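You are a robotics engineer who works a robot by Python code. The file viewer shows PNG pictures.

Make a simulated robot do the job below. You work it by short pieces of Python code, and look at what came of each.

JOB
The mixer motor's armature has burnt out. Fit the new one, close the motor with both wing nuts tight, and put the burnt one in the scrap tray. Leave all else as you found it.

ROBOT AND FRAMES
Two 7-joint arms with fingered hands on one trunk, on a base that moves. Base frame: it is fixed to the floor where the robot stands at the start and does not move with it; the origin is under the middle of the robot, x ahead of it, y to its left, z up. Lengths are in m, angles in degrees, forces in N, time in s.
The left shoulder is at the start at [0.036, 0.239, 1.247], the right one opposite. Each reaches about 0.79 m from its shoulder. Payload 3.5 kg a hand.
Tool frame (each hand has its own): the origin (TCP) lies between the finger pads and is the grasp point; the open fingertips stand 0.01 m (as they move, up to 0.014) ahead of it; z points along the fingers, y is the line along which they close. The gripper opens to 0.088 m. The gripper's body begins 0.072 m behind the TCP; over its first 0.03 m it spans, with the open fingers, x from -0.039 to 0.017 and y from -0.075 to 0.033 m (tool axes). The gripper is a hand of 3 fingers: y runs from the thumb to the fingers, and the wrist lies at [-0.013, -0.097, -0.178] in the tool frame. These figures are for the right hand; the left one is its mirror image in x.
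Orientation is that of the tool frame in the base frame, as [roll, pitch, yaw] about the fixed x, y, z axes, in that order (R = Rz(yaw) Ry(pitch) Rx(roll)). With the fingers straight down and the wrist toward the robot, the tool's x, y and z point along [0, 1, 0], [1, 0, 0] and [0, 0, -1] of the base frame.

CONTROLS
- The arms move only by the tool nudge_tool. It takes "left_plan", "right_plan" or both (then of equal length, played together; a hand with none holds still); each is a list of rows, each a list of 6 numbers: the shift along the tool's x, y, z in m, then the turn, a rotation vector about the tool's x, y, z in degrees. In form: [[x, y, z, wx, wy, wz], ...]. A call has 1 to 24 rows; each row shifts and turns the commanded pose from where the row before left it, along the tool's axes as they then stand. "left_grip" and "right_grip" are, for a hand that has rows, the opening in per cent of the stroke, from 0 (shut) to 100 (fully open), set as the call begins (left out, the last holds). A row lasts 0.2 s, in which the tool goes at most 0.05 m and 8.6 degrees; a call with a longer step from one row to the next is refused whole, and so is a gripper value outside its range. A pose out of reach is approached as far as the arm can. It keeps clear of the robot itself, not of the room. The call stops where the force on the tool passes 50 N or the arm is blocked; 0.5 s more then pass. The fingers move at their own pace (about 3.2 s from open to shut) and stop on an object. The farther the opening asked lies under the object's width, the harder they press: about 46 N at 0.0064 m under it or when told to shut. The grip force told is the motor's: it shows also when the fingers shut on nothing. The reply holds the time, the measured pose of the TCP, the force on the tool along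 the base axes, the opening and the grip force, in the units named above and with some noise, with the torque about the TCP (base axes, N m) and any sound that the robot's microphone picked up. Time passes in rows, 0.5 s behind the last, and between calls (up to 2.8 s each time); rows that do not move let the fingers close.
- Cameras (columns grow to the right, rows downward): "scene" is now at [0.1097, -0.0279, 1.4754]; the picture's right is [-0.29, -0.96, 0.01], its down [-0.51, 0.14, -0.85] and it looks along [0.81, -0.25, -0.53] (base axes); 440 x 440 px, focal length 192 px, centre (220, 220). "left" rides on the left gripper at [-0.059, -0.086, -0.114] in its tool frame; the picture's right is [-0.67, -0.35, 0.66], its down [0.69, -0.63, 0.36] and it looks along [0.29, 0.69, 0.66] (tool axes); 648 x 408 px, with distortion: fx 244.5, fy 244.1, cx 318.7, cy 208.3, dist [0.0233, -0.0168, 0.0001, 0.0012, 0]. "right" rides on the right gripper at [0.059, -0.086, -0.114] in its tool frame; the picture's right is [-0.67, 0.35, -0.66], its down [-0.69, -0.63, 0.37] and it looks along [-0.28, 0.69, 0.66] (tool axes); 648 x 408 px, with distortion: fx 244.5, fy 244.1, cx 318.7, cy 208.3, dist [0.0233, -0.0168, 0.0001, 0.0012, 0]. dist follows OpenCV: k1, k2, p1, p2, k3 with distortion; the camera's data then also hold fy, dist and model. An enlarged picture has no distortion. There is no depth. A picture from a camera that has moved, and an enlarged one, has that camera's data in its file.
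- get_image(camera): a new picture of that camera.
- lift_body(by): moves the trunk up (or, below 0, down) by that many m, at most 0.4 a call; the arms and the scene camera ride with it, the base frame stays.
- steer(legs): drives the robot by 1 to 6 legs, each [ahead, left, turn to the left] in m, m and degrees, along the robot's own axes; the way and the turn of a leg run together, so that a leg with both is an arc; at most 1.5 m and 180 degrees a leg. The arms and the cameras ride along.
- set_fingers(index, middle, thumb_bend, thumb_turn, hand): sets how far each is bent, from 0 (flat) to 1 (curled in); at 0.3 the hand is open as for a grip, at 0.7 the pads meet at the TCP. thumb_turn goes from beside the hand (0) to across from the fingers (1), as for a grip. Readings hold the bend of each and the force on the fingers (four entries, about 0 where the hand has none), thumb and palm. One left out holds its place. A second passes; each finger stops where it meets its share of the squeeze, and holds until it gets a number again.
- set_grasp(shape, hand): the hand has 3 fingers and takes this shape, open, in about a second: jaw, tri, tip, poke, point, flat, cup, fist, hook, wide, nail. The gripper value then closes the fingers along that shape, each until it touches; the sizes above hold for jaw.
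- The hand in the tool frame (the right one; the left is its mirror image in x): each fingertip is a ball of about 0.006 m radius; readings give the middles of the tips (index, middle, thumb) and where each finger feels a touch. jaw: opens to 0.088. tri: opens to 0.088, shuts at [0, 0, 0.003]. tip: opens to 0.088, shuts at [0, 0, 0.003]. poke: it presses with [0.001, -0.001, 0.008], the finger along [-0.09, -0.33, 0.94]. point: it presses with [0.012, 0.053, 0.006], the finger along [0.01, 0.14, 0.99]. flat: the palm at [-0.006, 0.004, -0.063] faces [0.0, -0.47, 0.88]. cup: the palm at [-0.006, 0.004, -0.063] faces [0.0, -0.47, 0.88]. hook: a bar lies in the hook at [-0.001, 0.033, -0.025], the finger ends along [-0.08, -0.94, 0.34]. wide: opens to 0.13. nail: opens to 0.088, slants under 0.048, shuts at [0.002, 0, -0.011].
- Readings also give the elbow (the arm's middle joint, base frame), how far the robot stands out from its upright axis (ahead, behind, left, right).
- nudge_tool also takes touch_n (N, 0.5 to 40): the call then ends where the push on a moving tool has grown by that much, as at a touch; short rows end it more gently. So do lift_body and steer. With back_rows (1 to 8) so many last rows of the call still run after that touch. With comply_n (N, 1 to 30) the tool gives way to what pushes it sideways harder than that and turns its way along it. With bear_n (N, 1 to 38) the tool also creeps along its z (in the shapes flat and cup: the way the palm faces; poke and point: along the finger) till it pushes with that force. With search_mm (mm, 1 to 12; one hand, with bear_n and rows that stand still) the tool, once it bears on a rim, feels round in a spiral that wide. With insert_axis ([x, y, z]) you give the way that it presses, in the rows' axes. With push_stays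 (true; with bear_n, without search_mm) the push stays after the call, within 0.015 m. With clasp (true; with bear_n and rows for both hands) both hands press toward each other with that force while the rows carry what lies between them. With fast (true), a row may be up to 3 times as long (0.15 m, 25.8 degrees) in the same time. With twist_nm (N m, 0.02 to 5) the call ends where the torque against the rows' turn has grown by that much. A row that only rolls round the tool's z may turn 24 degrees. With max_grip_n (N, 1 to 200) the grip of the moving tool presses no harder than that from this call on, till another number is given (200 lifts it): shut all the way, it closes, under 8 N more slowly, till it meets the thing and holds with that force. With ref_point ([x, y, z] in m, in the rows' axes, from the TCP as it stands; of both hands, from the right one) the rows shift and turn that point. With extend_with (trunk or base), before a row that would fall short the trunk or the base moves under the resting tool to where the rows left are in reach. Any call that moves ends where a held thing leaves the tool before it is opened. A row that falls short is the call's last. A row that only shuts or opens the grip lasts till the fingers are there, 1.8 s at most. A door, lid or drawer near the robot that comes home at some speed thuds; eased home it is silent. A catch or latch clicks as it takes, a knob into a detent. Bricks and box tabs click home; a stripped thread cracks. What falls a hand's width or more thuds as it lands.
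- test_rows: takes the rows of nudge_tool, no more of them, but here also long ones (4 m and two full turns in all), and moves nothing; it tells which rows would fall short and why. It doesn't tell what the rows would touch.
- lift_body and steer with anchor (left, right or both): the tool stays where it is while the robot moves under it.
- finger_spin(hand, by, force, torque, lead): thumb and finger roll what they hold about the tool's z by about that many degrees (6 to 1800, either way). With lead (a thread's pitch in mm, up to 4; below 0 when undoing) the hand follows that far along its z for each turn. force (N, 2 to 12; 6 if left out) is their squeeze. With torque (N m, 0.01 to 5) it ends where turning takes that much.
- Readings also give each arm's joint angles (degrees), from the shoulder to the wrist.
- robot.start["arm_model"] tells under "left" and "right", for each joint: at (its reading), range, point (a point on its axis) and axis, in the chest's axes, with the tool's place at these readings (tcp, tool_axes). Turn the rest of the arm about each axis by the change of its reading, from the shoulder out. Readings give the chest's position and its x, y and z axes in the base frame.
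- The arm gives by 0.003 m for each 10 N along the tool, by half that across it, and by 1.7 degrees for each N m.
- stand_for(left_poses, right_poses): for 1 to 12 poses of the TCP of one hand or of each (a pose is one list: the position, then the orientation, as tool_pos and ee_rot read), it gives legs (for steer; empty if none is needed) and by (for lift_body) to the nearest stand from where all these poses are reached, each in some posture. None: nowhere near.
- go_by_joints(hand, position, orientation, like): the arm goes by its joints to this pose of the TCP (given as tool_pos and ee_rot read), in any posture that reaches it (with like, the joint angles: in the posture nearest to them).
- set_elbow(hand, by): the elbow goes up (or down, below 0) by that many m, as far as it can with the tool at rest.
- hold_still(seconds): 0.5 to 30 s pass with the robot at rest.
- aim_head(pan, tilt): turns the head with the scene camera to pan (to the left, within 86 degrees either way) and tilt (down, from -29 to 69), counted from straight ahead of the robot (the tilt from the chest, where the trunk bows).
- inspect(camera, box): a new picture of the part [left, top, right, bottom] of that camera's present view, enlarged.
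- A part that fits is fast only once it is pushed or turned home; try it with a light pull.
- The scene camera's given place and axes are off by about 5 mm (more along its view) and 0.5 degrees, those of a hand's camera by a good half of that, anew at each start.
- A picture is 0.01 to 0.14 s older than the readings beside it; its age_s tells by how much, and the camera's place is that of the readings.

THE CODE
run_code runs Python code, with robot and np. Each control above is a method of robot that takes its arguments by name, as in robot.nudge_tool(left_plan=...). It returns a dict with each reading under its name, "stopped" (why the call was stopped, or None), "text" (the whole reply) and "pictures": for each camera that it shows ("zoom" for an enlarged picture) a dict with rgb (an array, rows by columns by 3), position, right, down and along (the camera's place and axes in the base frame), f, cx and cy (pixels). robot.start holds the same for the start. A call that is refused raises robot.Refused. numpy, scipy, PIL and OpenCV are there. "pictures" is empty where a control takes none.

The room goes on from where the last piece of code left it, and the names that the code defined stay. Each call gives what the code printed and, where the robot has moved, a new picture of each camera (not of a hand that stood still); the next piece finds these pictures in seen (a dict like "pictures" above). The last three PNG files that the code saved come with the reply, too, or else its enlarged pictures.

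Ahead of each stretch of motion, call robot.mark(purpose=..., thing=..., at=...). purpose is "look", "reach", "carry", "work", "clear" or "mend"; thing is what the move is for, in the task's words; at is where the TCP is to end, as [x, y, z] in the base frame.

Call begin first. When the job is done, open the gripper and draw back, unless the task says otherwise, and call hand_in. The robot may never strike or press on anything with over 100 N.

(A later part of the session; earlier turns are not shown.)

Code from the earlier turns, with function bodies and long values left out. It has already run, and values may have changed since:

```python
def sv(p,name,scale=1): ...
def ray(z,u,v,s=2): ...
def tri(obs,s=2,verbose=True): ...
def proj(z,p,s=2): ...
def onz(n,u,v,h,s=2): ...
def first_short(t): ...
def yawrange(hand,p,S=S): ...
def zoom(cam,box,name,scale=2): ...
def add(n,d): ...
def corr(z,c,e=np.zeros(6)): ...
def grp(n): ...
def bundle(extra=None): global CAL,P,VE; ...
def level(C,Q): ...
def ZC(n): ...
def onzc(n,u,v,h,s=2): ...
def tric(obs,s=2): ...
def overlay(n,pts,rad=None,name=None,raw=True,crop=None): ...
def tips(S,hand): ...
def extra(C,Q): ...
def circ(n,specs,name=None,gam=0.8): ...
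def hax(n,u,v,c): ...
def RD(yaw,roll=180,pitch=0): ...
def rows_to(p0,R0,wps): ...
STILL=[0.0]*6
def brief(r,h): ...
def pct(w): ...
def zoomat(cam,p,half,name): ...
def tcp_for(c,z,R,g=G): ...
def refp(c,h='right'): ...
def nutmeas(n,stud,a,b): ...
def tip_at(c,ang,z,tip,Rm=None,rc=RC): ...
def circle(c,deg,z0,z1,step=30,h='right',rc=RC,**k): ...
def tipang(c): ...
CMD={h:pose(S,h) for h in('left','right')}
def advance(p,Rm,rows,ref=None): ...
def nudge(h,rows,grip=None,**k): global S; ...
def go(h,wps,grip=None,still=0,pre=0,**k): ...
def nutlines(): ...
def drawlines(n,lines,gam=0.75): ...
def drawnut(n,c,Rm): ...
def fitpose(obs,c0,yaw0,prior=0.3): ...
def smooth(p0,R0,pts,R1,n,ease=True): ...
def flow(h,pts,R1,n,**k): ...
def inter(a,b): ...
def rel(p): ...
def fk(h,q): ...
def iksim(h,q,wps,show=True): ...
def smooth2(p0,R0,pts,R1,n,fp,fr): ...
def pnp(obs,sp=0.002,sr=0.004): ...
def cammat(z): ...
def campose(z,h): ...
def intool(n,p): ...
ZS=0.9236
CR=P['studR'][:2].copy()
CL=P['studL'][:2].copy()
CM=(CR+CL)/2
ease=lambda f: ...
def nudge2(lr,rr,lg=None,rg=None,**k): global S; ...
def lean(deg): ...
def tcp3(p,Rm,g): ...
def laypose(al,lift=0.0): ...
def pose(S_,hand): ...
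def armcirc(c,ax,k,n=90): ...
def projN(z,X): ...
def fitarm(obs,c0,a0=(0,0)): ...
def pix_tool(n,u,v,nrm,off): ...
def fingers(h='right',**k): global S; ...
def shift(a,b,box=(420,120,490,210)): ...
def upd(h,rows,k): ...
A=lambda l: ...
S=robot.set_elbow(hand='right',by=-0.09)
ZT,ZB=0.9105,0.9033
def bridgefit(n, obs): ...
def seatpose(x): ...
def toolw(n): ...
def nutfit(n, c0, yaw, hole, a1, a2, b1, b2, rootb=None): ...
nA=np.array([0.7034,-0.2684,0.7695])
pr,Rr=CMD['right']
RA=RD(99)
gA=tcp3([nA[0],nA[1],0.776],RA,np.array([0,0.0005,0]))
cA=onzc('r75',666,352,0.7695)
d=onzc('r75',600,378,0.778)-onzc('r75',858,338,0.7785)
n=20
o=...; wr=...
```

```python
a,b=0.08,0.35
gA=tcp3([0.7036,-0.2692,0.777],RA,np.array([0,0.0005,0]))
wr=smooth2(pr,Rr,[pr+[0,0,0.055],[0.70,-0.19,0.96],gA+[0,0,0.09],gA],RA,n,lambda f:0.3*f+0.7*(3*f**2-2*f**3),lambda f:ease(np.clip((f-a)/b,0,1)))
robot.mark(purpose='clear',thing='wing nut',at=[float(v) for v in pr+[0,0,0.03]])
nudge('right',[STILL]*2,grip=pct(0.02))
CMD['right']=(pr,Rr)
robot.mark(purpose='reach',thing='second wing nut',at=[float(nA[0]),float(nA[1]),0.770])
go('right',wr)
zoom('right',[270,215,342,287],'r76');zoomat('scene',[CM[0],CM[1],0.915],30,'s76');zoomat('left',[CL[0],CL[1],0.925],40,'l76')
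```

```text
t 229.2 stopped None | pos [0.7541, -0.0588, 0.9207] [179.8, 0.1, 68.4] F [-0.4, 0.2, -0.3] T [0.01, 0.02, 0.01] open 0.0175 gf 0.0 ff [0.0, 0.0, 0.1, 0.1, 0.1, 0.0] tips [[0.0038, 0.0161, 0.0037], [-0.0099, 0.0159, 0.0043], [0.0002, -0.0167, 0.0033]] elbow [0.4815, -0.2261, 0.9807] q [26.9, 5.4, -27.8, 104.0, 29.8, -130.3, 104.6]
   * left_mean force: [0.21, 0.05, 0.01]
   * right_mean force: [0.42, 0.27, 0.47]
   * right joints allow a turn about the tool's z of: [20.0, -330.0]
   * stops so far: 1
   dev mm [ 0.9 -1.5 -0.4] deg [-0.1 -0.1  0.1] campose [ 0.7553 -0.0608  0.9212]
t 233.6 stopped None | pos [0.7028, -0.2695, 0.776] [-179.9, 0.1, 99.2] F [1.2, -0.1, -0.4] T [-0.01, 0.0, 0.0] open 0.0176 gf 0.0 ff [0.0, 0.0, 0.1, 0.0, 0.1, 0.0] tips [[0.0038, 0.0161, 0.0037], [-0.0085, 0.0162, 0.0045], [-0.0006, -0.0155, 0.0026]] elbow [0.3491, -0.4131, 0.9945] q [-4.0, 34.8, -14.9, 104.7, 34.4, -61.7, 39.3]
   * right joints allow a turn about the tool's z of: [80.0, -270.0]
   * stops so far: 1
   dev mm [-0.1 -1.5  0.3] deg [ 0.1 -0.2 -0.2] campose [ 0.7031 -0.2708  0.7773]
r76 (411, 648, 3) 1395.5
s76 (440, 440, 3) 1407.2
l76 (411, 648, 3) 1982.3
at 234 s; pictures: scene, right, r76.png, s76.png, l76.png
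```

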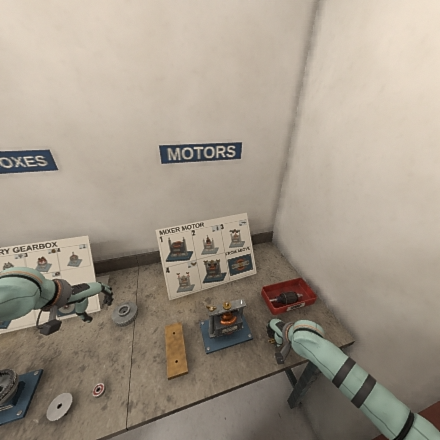

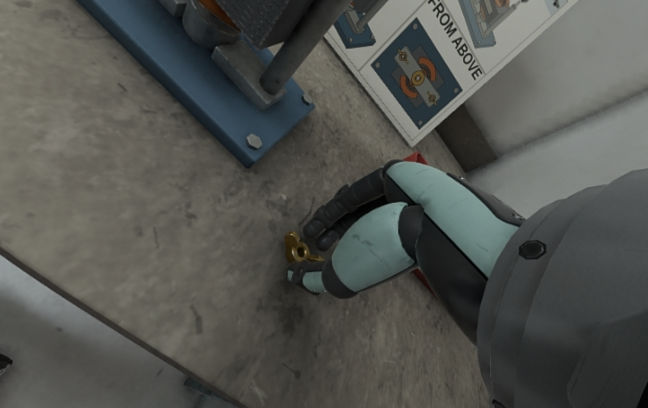

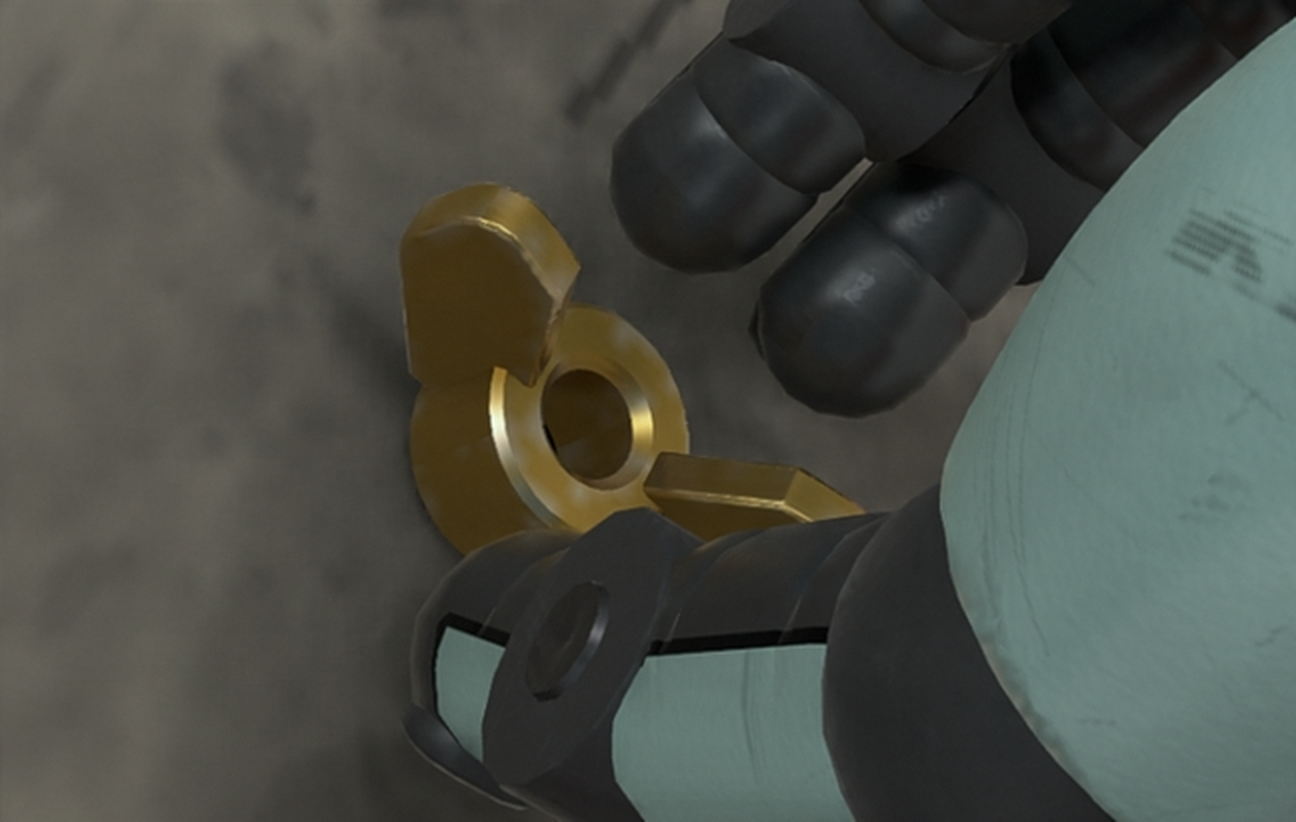

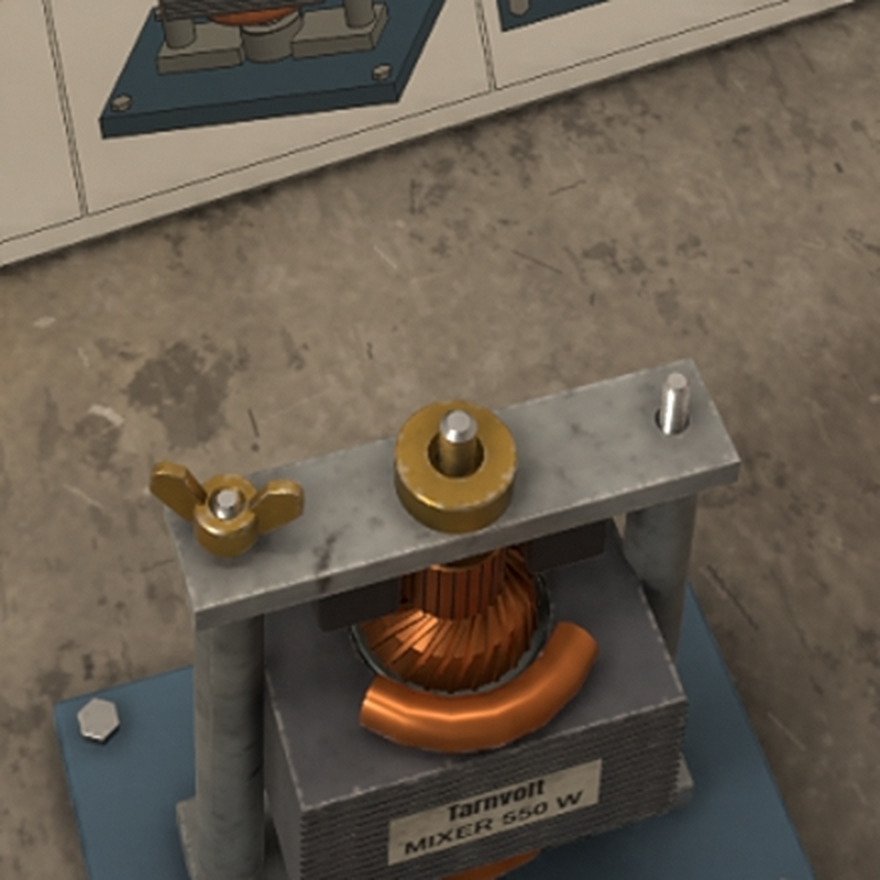

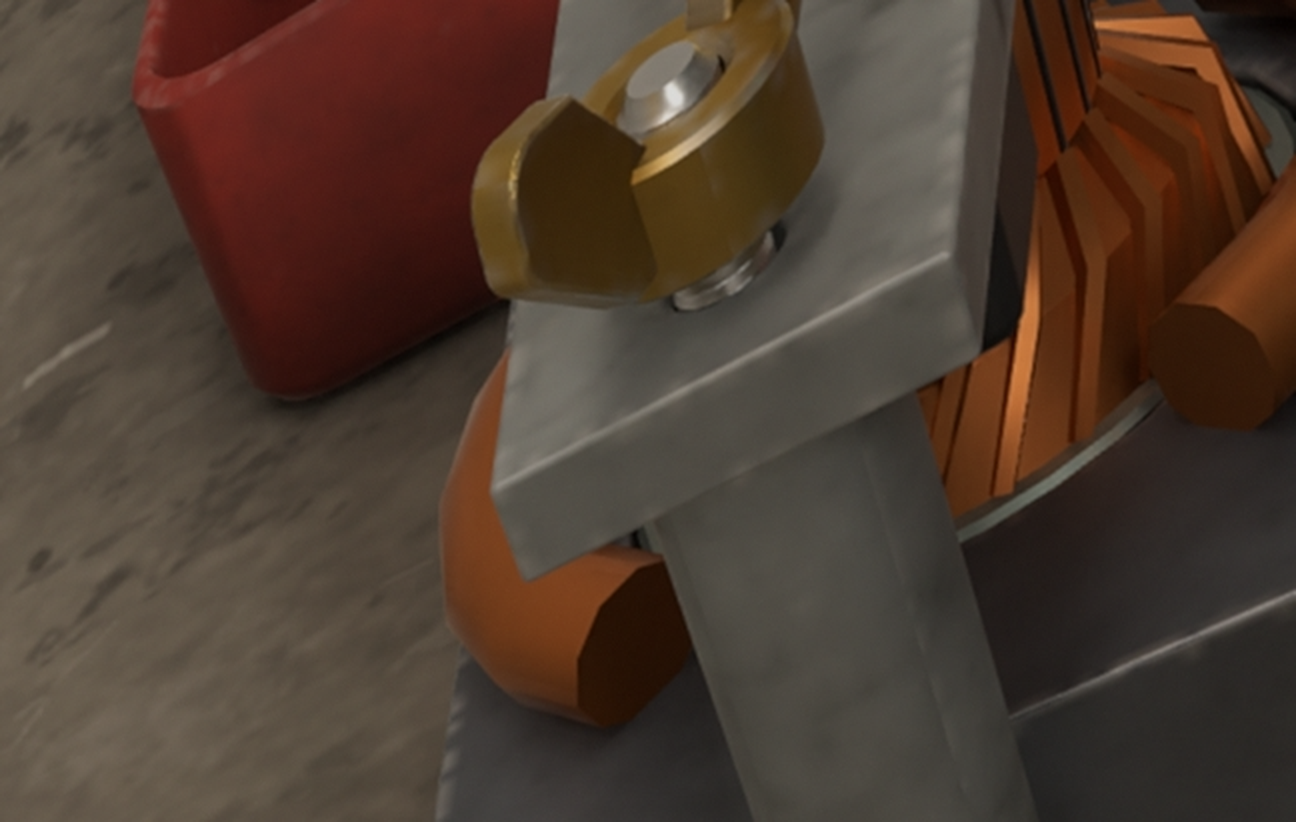

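```python
g=pix_tool('r76',597,422,[0,0,1],0.0075);print(g)
dx,dy=g[0]-0.0,g[1]-0.0005
nudge('right',[[dx/2,dy/2,0.0025,0,0,0]]*2+[[0,0,0.001,0,0,0]]*4,touch_n=2.5)
zoom('right',[270,215,342,287],'r77')
```

```text
[0.0008 0.0011 0.0075]
t 235.3 stopped stopped in row 6 (right hand): the force on the tool changed by as much as was asked; the commanded pose now lies on the row's line, as far along as the tool got | pos [0.7045, -0.2693, 0.77] [-179.9, 0.1, 99.2] F [-0.4, -0.6, 1.0] T [0.01, 0.0, 0.0] open 0.018 gf 0.0 ff [0.3, 0.2, 0.0, 0.0, 0.7, 0.0] tips [[0.0047, 0.016, 0.0036], [-0.0085, 0.0162, 0.0045], [0.0001, -0.0174, 0.0026]] elbow [0.3455, -0.4124, 0.9912] q [-3.7, 34.4, -15.3, 103.3, 33.7, -60.5, 38.9]
   * right_touch: [-, -, [0.003, -0.0188, 0.0108]]
   * right joints allow a turn about the tool's z of: [80.0, -270.0]
   * stops so far: 1
   * stopped in row 6 (right hand): the force on the tool changed by as much as was asked; the commanded pose now lies on the row's line, as far along as the tool got
   dev mm [1.3 1.5 2.5] deg [-0.   0.  -0.2] campose [ 0.7048 -0.2675  0.7706]
r77 (411, 648, 3) 1395.5
at 235 s; pictures: scene, right, r77.png
```

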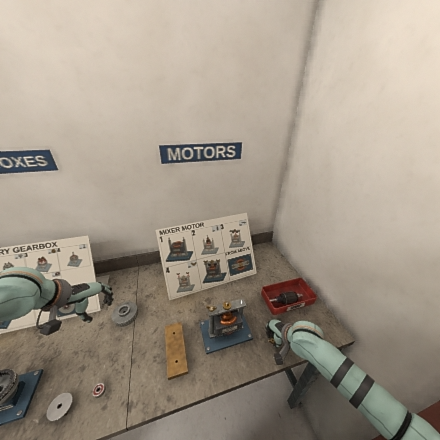

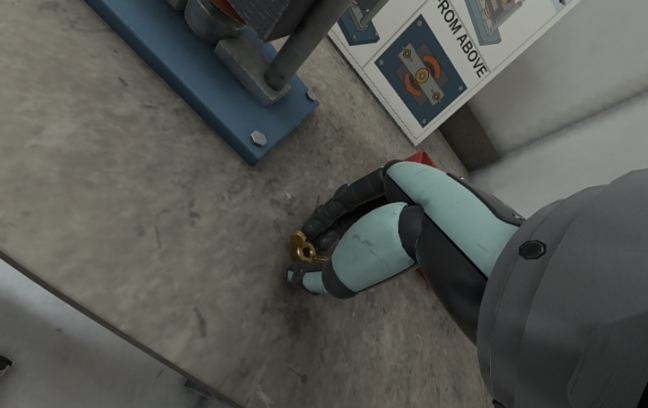

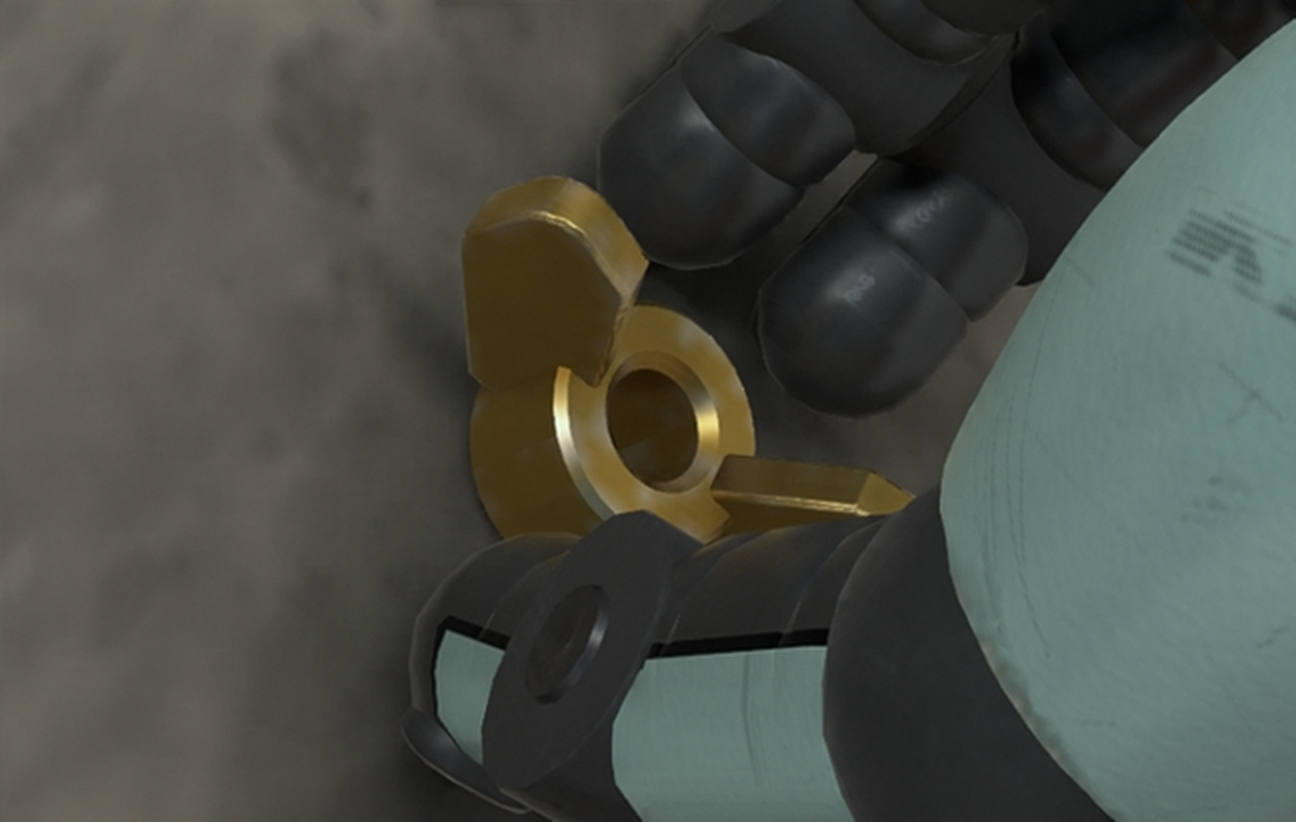

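```python
g=pix_tool('r77',664,422,[0,0,1],0.0008);print(g)
nudge('right',[[0,0,-0.0003,0,0,0]]+[STILL]*3,grip=0,max_grip_n=8)
zoom('right',[270,215,342,287],'r78')
pr,Rr=CMD['right'];g=np.array([-0.0014,-0.001,0]);n=17
for yaw in (138.6,148.6,158.6):
    R1=RD(yaw);tg=tcp3([CR[0],CR[1],0.9355],R1,g)
    wr=smooth2(pr,Rr,[pr+[0,0,0.06],[0.715,-0.24,0.95],tg+[0,0,0.035],tg],R1,n,lambda f:0.25*f+0.75*(3*f**2-2*f**3),lambda f:ease(np.clip((f-0.5)/0.48,0,1)))
    o=iksim('right',S['right_joint angles'],wr+[(tg-[0,0,0.013],R1,1)]+[(tg-[0,0,0.013],RD(yaw-a),1) for a in range(10,91,10)])
    print([rel(e).round(3) for _,e in o][::3])
```

```text
[ 0.0002 -0.0006  0.0008]
t 237.0 stopped None | pos [0.7036, -0.27, 0.7713] [180.0, 0.1, 99.2] F [-0.3, 0.1, 0.7] T [0.01, 0.02, -0.01] open 0.0044 gf 5.3 ff [4.0, 1.4, 0.0, 0.0, 5.4, 0.0] tips [[0.0054, 0.0087, 0.0044], [-0.009, 0.0058, 0.0029], [0.0004, -0.0106, 0.0027]] elbow [0.3455, -0.4124, 0.9912] q [-3.8, 34.5, -15.2, 103.5, 33.8, -60.5, 38.9]
   * left_mean force: [0.15, 0.05, -0.16]
   * right_mean force: [-0.34, 0.07, 0.92]
   * right_touch: [[0.0029, 0.0062, 0.0032], [-0.007, 0.0017, 0.003], [-0.001, -0.0067, 0.0023]]
   * right joints allow a turn about the tool's z of: [80.0, -270.0]
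   * stops so far: 1
   dev mm [-0.4 -1.9  1. ] deg [ 0.1 -0.2  0.1] campose [ 0.7044 -0.2694  0.7719]
r78 (411, 648, 3) 1395.5
elbow rel y min -0.428 last [ 0.4587 -0.2234  0.9701] q [  22.    2.  -11.  105.   20. -132.  103.]
[array([ 0.022, -0.401]), array([ 0.024, -0.41 ]), array([ 0.04 , -0.419]), array([ 0.082, -0.427]), array([ 0.138, -0.421]), array([ 0.159, -0.407]), array([ 0.148, -0.396]), array([ 0.141, -0.355]), array([ 0.146, -0.283])]
elbow rel y min -0.432 last [ 0.4571 -0.2496  0.9685] q [  21.    7.  -13.  108.   25. -127.   95.]
[array([ 0.022, -0.401]), array([ 0.024, -0.41 ]), array([ 0.04 , -0.419]), array([ 0.082, -0.43 ]), array([ 0.139, -0.426]), array([ 0.165, -0.41 ]), array([ 0.153, -0.402]), array([ 0.141, -0.372]), array([ 0.143, -0.308])]
elbow rel y min -0.435 last [ 0.457  -0.2769  0.9702] q [  20.   12.  -14.  111.   30. -122.   87.]
[array([ 0.022, -0.401]), array([ 0.024, -0.41 ]), array([ 0.04 , -0.419]), array([ 0.082, -0.432]), array([ 0.141, -0.43 ]), array([ 0.174, -0.411]), array([ 0.161, -0.405]), array([ 0.143, -0.386]), array([ 0.141, -0.333])]
at 237 s; pictures: scene, right, r78.png
```

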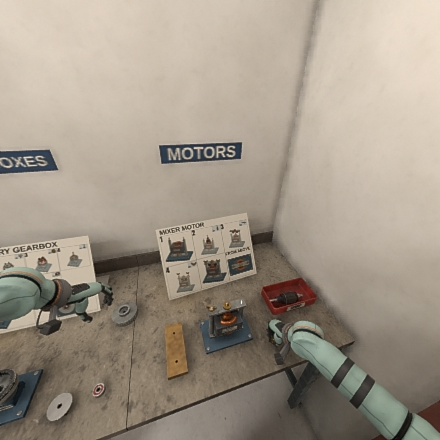

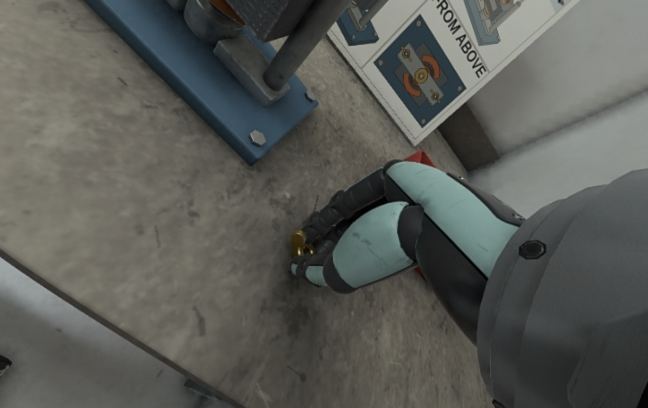

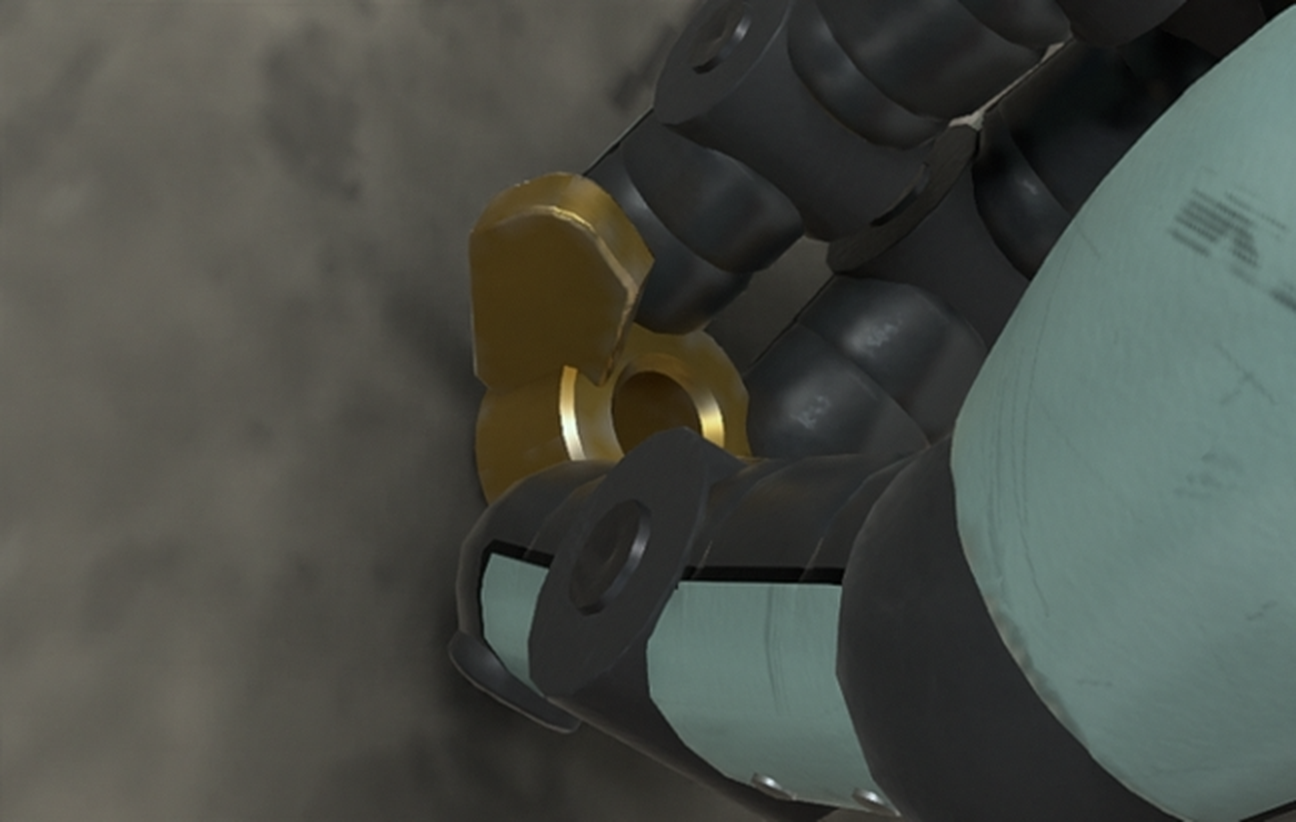

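```python
yaw=153.6;n=20
R1=RD(yaw);tg=tcp3([CR[0],CR[1],0.9355],R1,g)
wr=smooth2(pr,Rr,[pr+[0,0,0.05],[0.705,-0.21,0.95],tg+[0,0,0.04],tg],R1,n,lambda f:0.25*f+0.75*(3*f**2-2*f**3),lambda f:ease(np.clip((f-0.55)/0.45,0,1)))
o=iksim('right',S['right_joint angles'],wr);print([rel(e).round(3) for _,e in o][::2]);print([w[0].round(3) for w in wr[4::2]])
assert min(rel(e)[1] for _,e in o)>-0.425
robot.mark(purpose='carry',thing='second wing nut',at=[float(tg[0]),float(tg[1]),0.922])
go('right',wr)
zoom('right',[270,215,342,287],'r79');zoomat('scene',[CR[0],CR[1],0.925],18,'s79')
```

```text
elbow rel y min -0.413 last [ 0.4964 -0.3921  1.034 ] q [ 25.  37. -14. 101.  89. -93.  -1.]
[array([ 0.022, -0.4  ]), array([ 0.022, -0.404]), array([ 0.025, -0.408]), array([ 0.032, -0.41 ]), array([ 0.047, -0.408]), array([ 0.071, -0.403]), array([ 0.103, -0.41 ]), array([ 0.136, -0.413]), array([ 0.159, -0.406]), array([ 0.166, -0.402])]
[array([ 0.705, -0.262,  0.822]), array([ 0.705, -0.252,  0.854]), array([ 0.705, -0.238,  0.888]), array([ 0.708, -0.22 ,  0.923]), array([ 0.721, -0.2  ,  0.951]), array([ 0.744, -0.18 ,  0.965]), array([ 0.763, -0.165,  0.958]), array([ 0.767, -0.162,  0.941])]
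t 241.4 stopped None | pos [0.7686, -0.164, 0.9355] [179.9, -0.2, 153.6] F [-0.2, -0.4, 0.1] T [-0.04, 0.02, -0.02] open 0.004 gf 8.1 ff [5.9, 3.4, 0.0, 0.0, 7.3, 0.0] tips [[0.0061, 0.0077, 0.0039], [-0.009, 0.0058, 0.0029], [0.0004, -0.0106, 0.0027]] elbow [0.4945, -0.3977, 1.0369] q [24.9, 38.5, -14.0, 101.6, 89.9, -92.1, -0.2]
   * right_touch: [[0.0033, 0.0049, 0.0037], [-0.0064, 0.0036, 0.0031], [-0.0001, -0.0072, 0.0032]]
   * right joints allow a turn about the tool's z of: [130.0, -240.0]
   * stops so far: 1
   dev mm [ 0.9 -0.9 -0.3] deg [ 0.   0.2 -0.1] campose [ 0.7685 -0.163   0.9352]
r79 (411, 648, 3) 1395.5
s79 (440, 440, 3) 2345.3
at 241 s; pictures: scene, right, r79.png, s79.png
```

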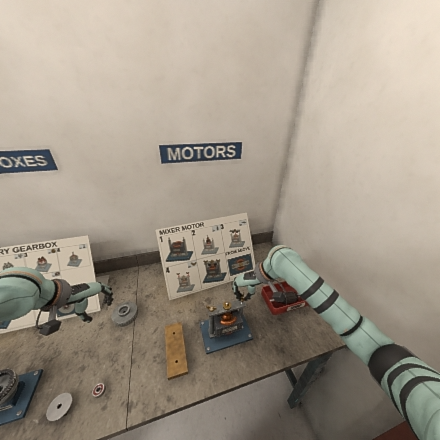

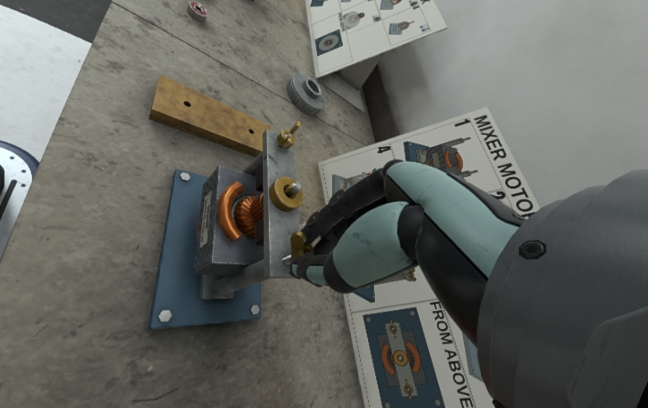

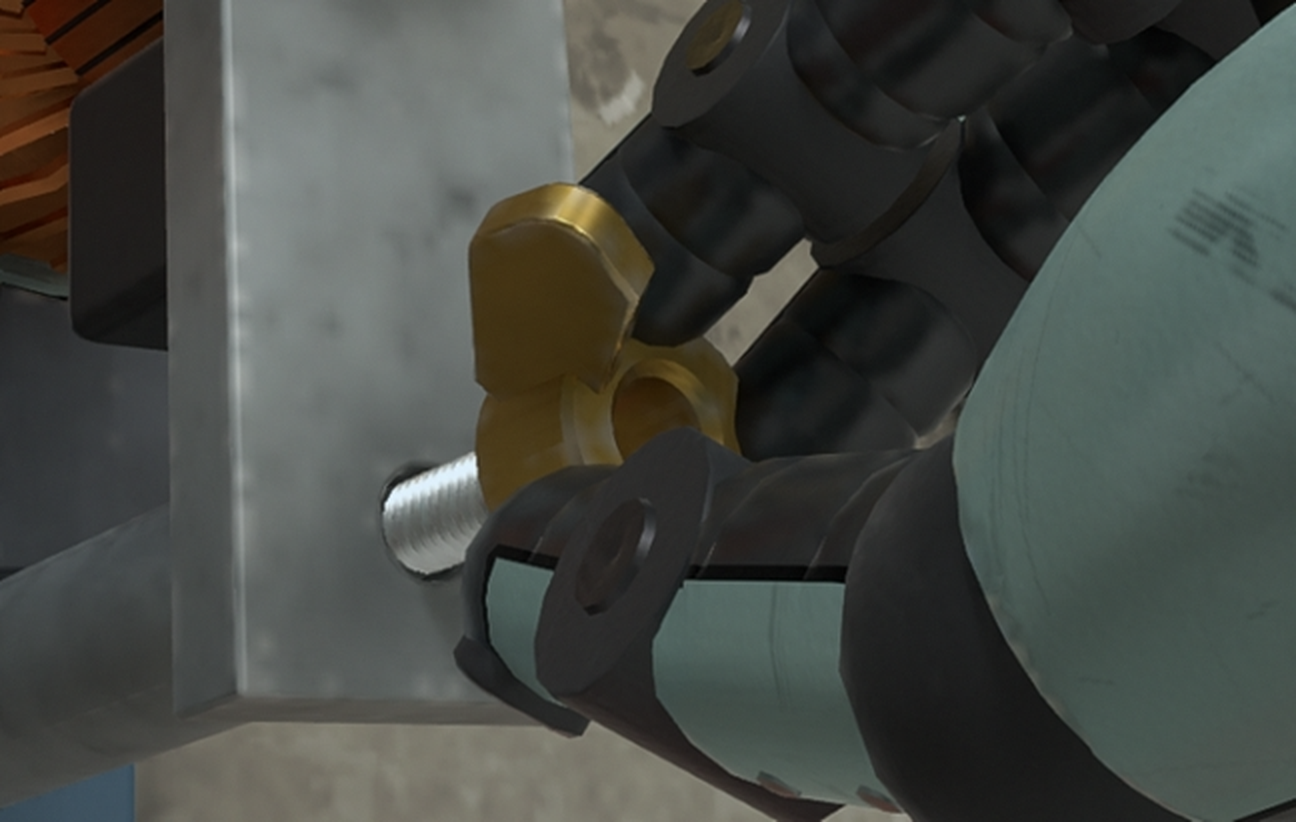

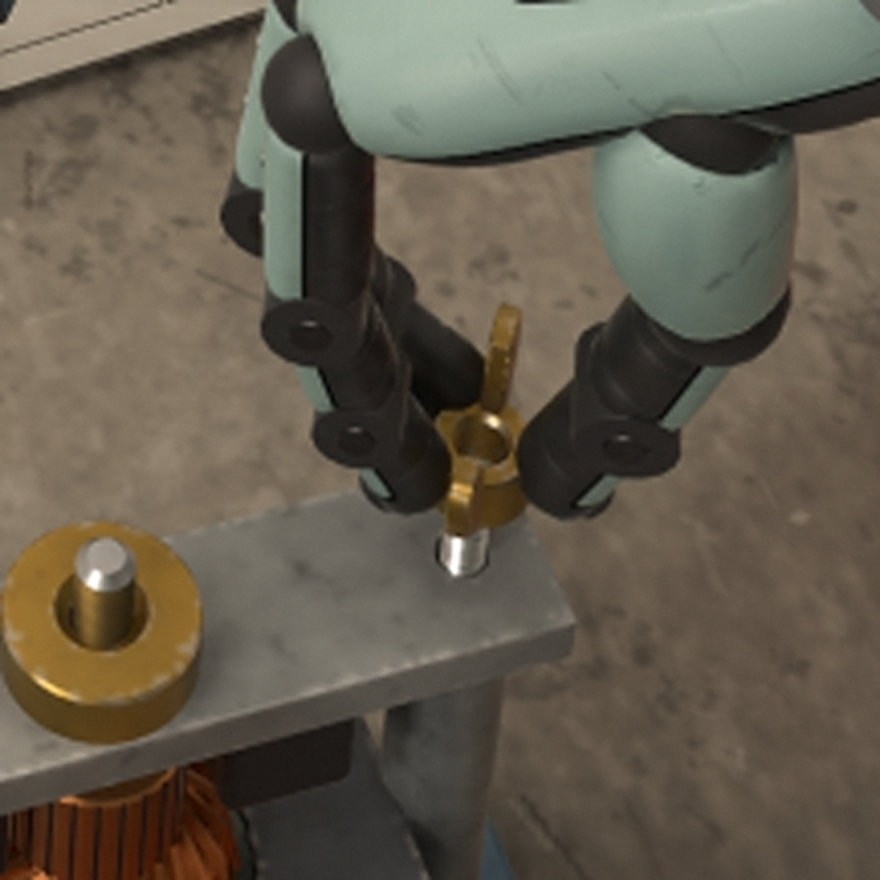

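```python
sb=np.array([CR[0],CR[1],ZT])
print(pnp([(sb,'r79',(422,524))],sr=0.001))
print(pnp([(sb,'s79',(463,553)),('shaft','s79',(104,555))],sr=0.001))
c,e=tric([('r79',668,428),('s79',483,438)]);print(c,e,c[:2]-CR)
c9,R9=fitpose([('r79',(0,0,0),(668,428)),('s79',(0,0,0),(483,438)),('r79',(9.4,1.5,8.2),(630,304)),('r79',(9.4,-1.5,8.2),(655,266)),('r79',(5,1.5,0),(599,393)),('r79',(9.2,1.5,-6.3),(476,380)),('s79',(-15.8,0,8.6),(508,308)),('s79',(16.9,0,4.4),(457,530))],c,153.6)
print(c9[:2]-CR,(c9-0.0079*R9[:,2])[:2]-CR,intool('r79',c9),intool('r79',c))
print(intool('r79',sb),pix_tool('r79',668,428,[0,0,1],0.0),pix_tool('r79',668,428,[0,0,1],0.001))
```

```text
[ 0.0005 -0.0001  0.0001  0.      0.     -0.    ]
[ 0.0006  0.0003  0.0007  0.0002 -0.0001 -0.0003]
[ 0.7675 -0.1642  0.9359] [np.float64(0.3), np.float64(0.3)] [-0.0009 -0.0006]
c [ 0.7682 -0.164   0.9353] axis [ 0.0042 -0.0059  1.    ] tilt 0.4 yaw 154.7 res [ -2.   2.  -3.  -3.   0.   1.  -4.  -2.  -5.   2.  -1.  -3.   0. -11.
   0. -10.]
[-0.0002 -0.0004] [-0.0002 -0.0004] [ 0.0001 -0.0013  0.0002] [ 0.0006 -0.0018 -0.0004]
[ 0.     -0.0009  0.025 ] [ 0.0002 -0.0013  0.    ] [-0.0003 -0.0006  0.001 ]
at 241 s; pictures: none, as the robot has not moved
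```

```python
p,Rm=CMD['right'];d=np.array([0.0002,0.0003,0])
go('right',[(p+d+[0,0,-0.002],Rm,1),(p+d+[0,0,-0.017],Rm,11)],touch_n=2.5)
zoom('right',[270,215,342,287],'r80');zoomat('scene',[CR[0],CR[1],0.925],18,'s80')
```

```text
t 242.9 stopped stopped in row 5 (right hand): the force on the tool changed by as much as was asked; the commanded pose now lies on the row's line, as far along as the tool got | pos [0.7688, -0.1624, 0.9313] [180.0, -0.2, 153.5] F [0.9, 0.1, -0.1] T [-0.01, -0.01, 0.01] open 0.004 gf 7.3 ff [7.8, 4.9, 0.0, 0.0, 7.9, 0.1] tips [[0.0044, 0.0076, 0.0026], [-0.009, 0.0058, 0.0029], [-0.0011, -0.0118, 0.0027]] elbow [0.4941, -0.3966, 1.0369] q [24.6, 38.2, -14.1, 101.4, 89.4, -91.6, -0.6]
   * right_touch: [[0.0022, 0.0054, 0.003], [-0.0057, 0.0028, 0.0034], [-0.0009, -0.0074, 0.0033]]
   * right joints allow a turn about the tool's z of: [130.0, -230.0]
   * stops so far: 1
   * stopped in row 5 (right hand): the force on the tool changed by as much as was asked; the commanded pose now lies on the row's line, as far along as the tool got
   dev mm [-1.3 -1.3 12.8] deg [-0.   0.1  0.1] campose [ 0.7668 -0.1635  0.9312]
r80 (411, 648, 3) 1395.5
s80 (440, 440, 3) 2345.3
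at 243 s; pictures: scene, right, r80.png, s80.png
```

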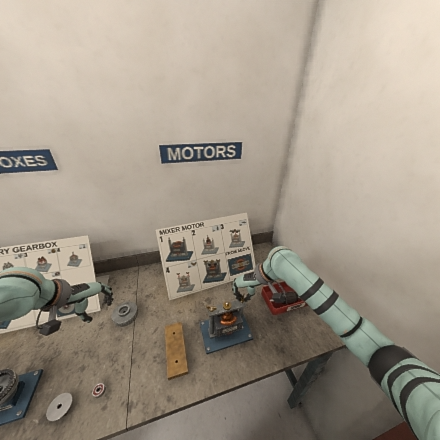

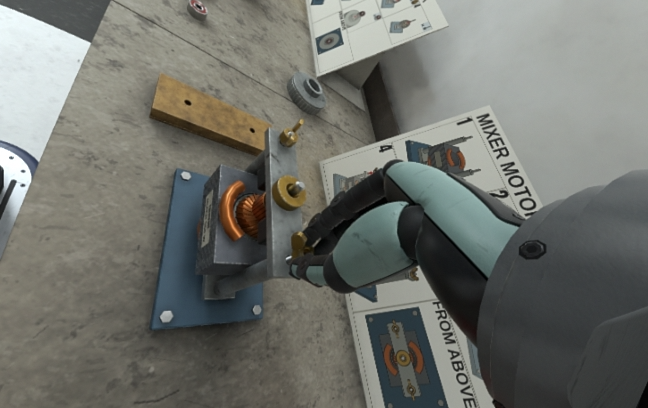

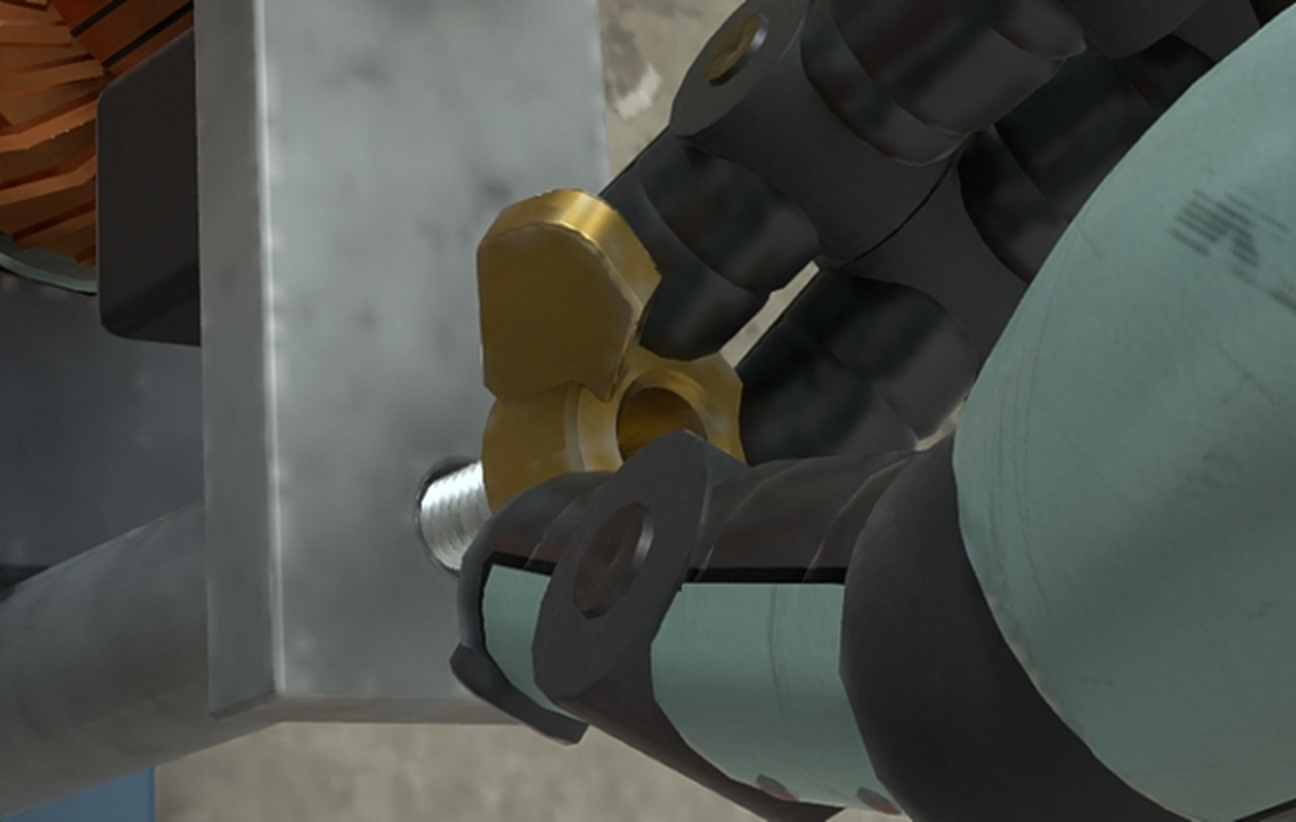

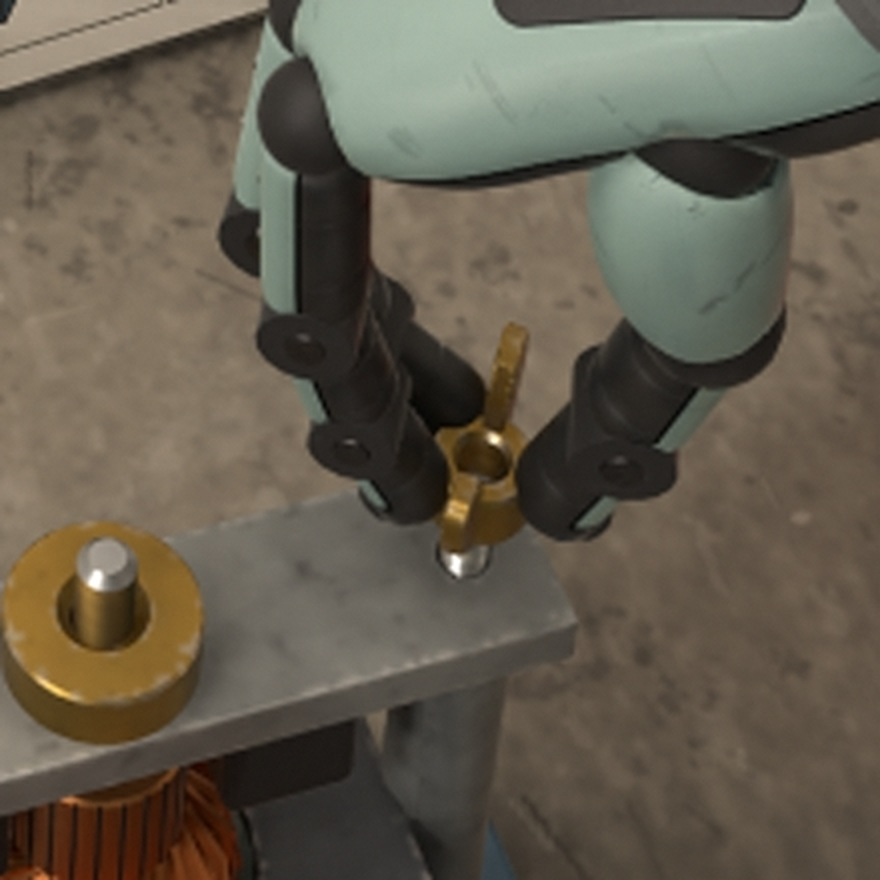

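```python
print(pnp([(sb,'r80',(458,518))],sr=0.001))
print(pnp([(sb,'s80',(464,554)),('shaft','s80',(107,555))],sr=0.001))
c,e=tric([('r80',673,437),('s80',484,457)]);print(c,e,c[:2]-CR)
c9,R9=fitpose([('r80',(0,0,0),(673,437)),('s80',(0,0,0),(484,457)),('r80',(9.4,1.5,8.2),(638,315)),('r80',(9.4,-1.5,8.2),(662,276)),('r80',(5,1.5,0),(606,402)),('r80',(9.2,1.5,-6.3),(483,385)),('s80',(-15.8,0,8.6),(516,328)),('s80',(16.9,0,4.4),(452,540))],c,153.6)
print(c9[:2]-CR,(c9-0.0079*R9[:,2])[:2]-CR,intool('r80',c9),intool('r80',c),intool('r80',sb))
th=np.linspace(0,2*np.pi,40)
stud=[np.c_[CR[0]+0.003*np.cos(th),CR[1]+0.003*np.sin(th),h+0*th] for h in(ZT,ZS,c9[2])]
for n_ in('r80','s80'):drawlines(n_,[l@R9.T+c9 for l in nutlines()]+stud)
drawlines('r79',stud+[np.c_[CR[0]+0.003*np.cos(th),CR[1]+0.003*np.sin(th),ZT+0.005+0*th]])
```

```text
[ 0.0019 -0.0007  0.0004  0.      0.0001 -0.    ]
[ 0.0004  0.      0.      0.0002 -0.0001 -0.0004]
[ 0.7673 -0.1643  0.9325] [np.float64(0.4), np.float64(0.4)] [-0.001  -0.0007]
c [ 0.7683 -0.1642  0.9317] axis [ 0.004  -0.0279  0.9996] tilt 1.6 yaw 152.2 res [ -2.   5.  -3.  -5.  -0.  -1.  -1.  -1.  -6.   1.  -0.  -4.  -1. -12.
   2.  -5.]
[-0.0001 -0.0006] [-0.0001 -0.0004] [-0.0007 -0.0014  0.0007] [ 0.0001 -0.0019 -0.0001] [-0.0006 -0.0008  0.022 ]
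at 243 s; pictures: n_r80.png, n_s80.png, n_r79.png
```

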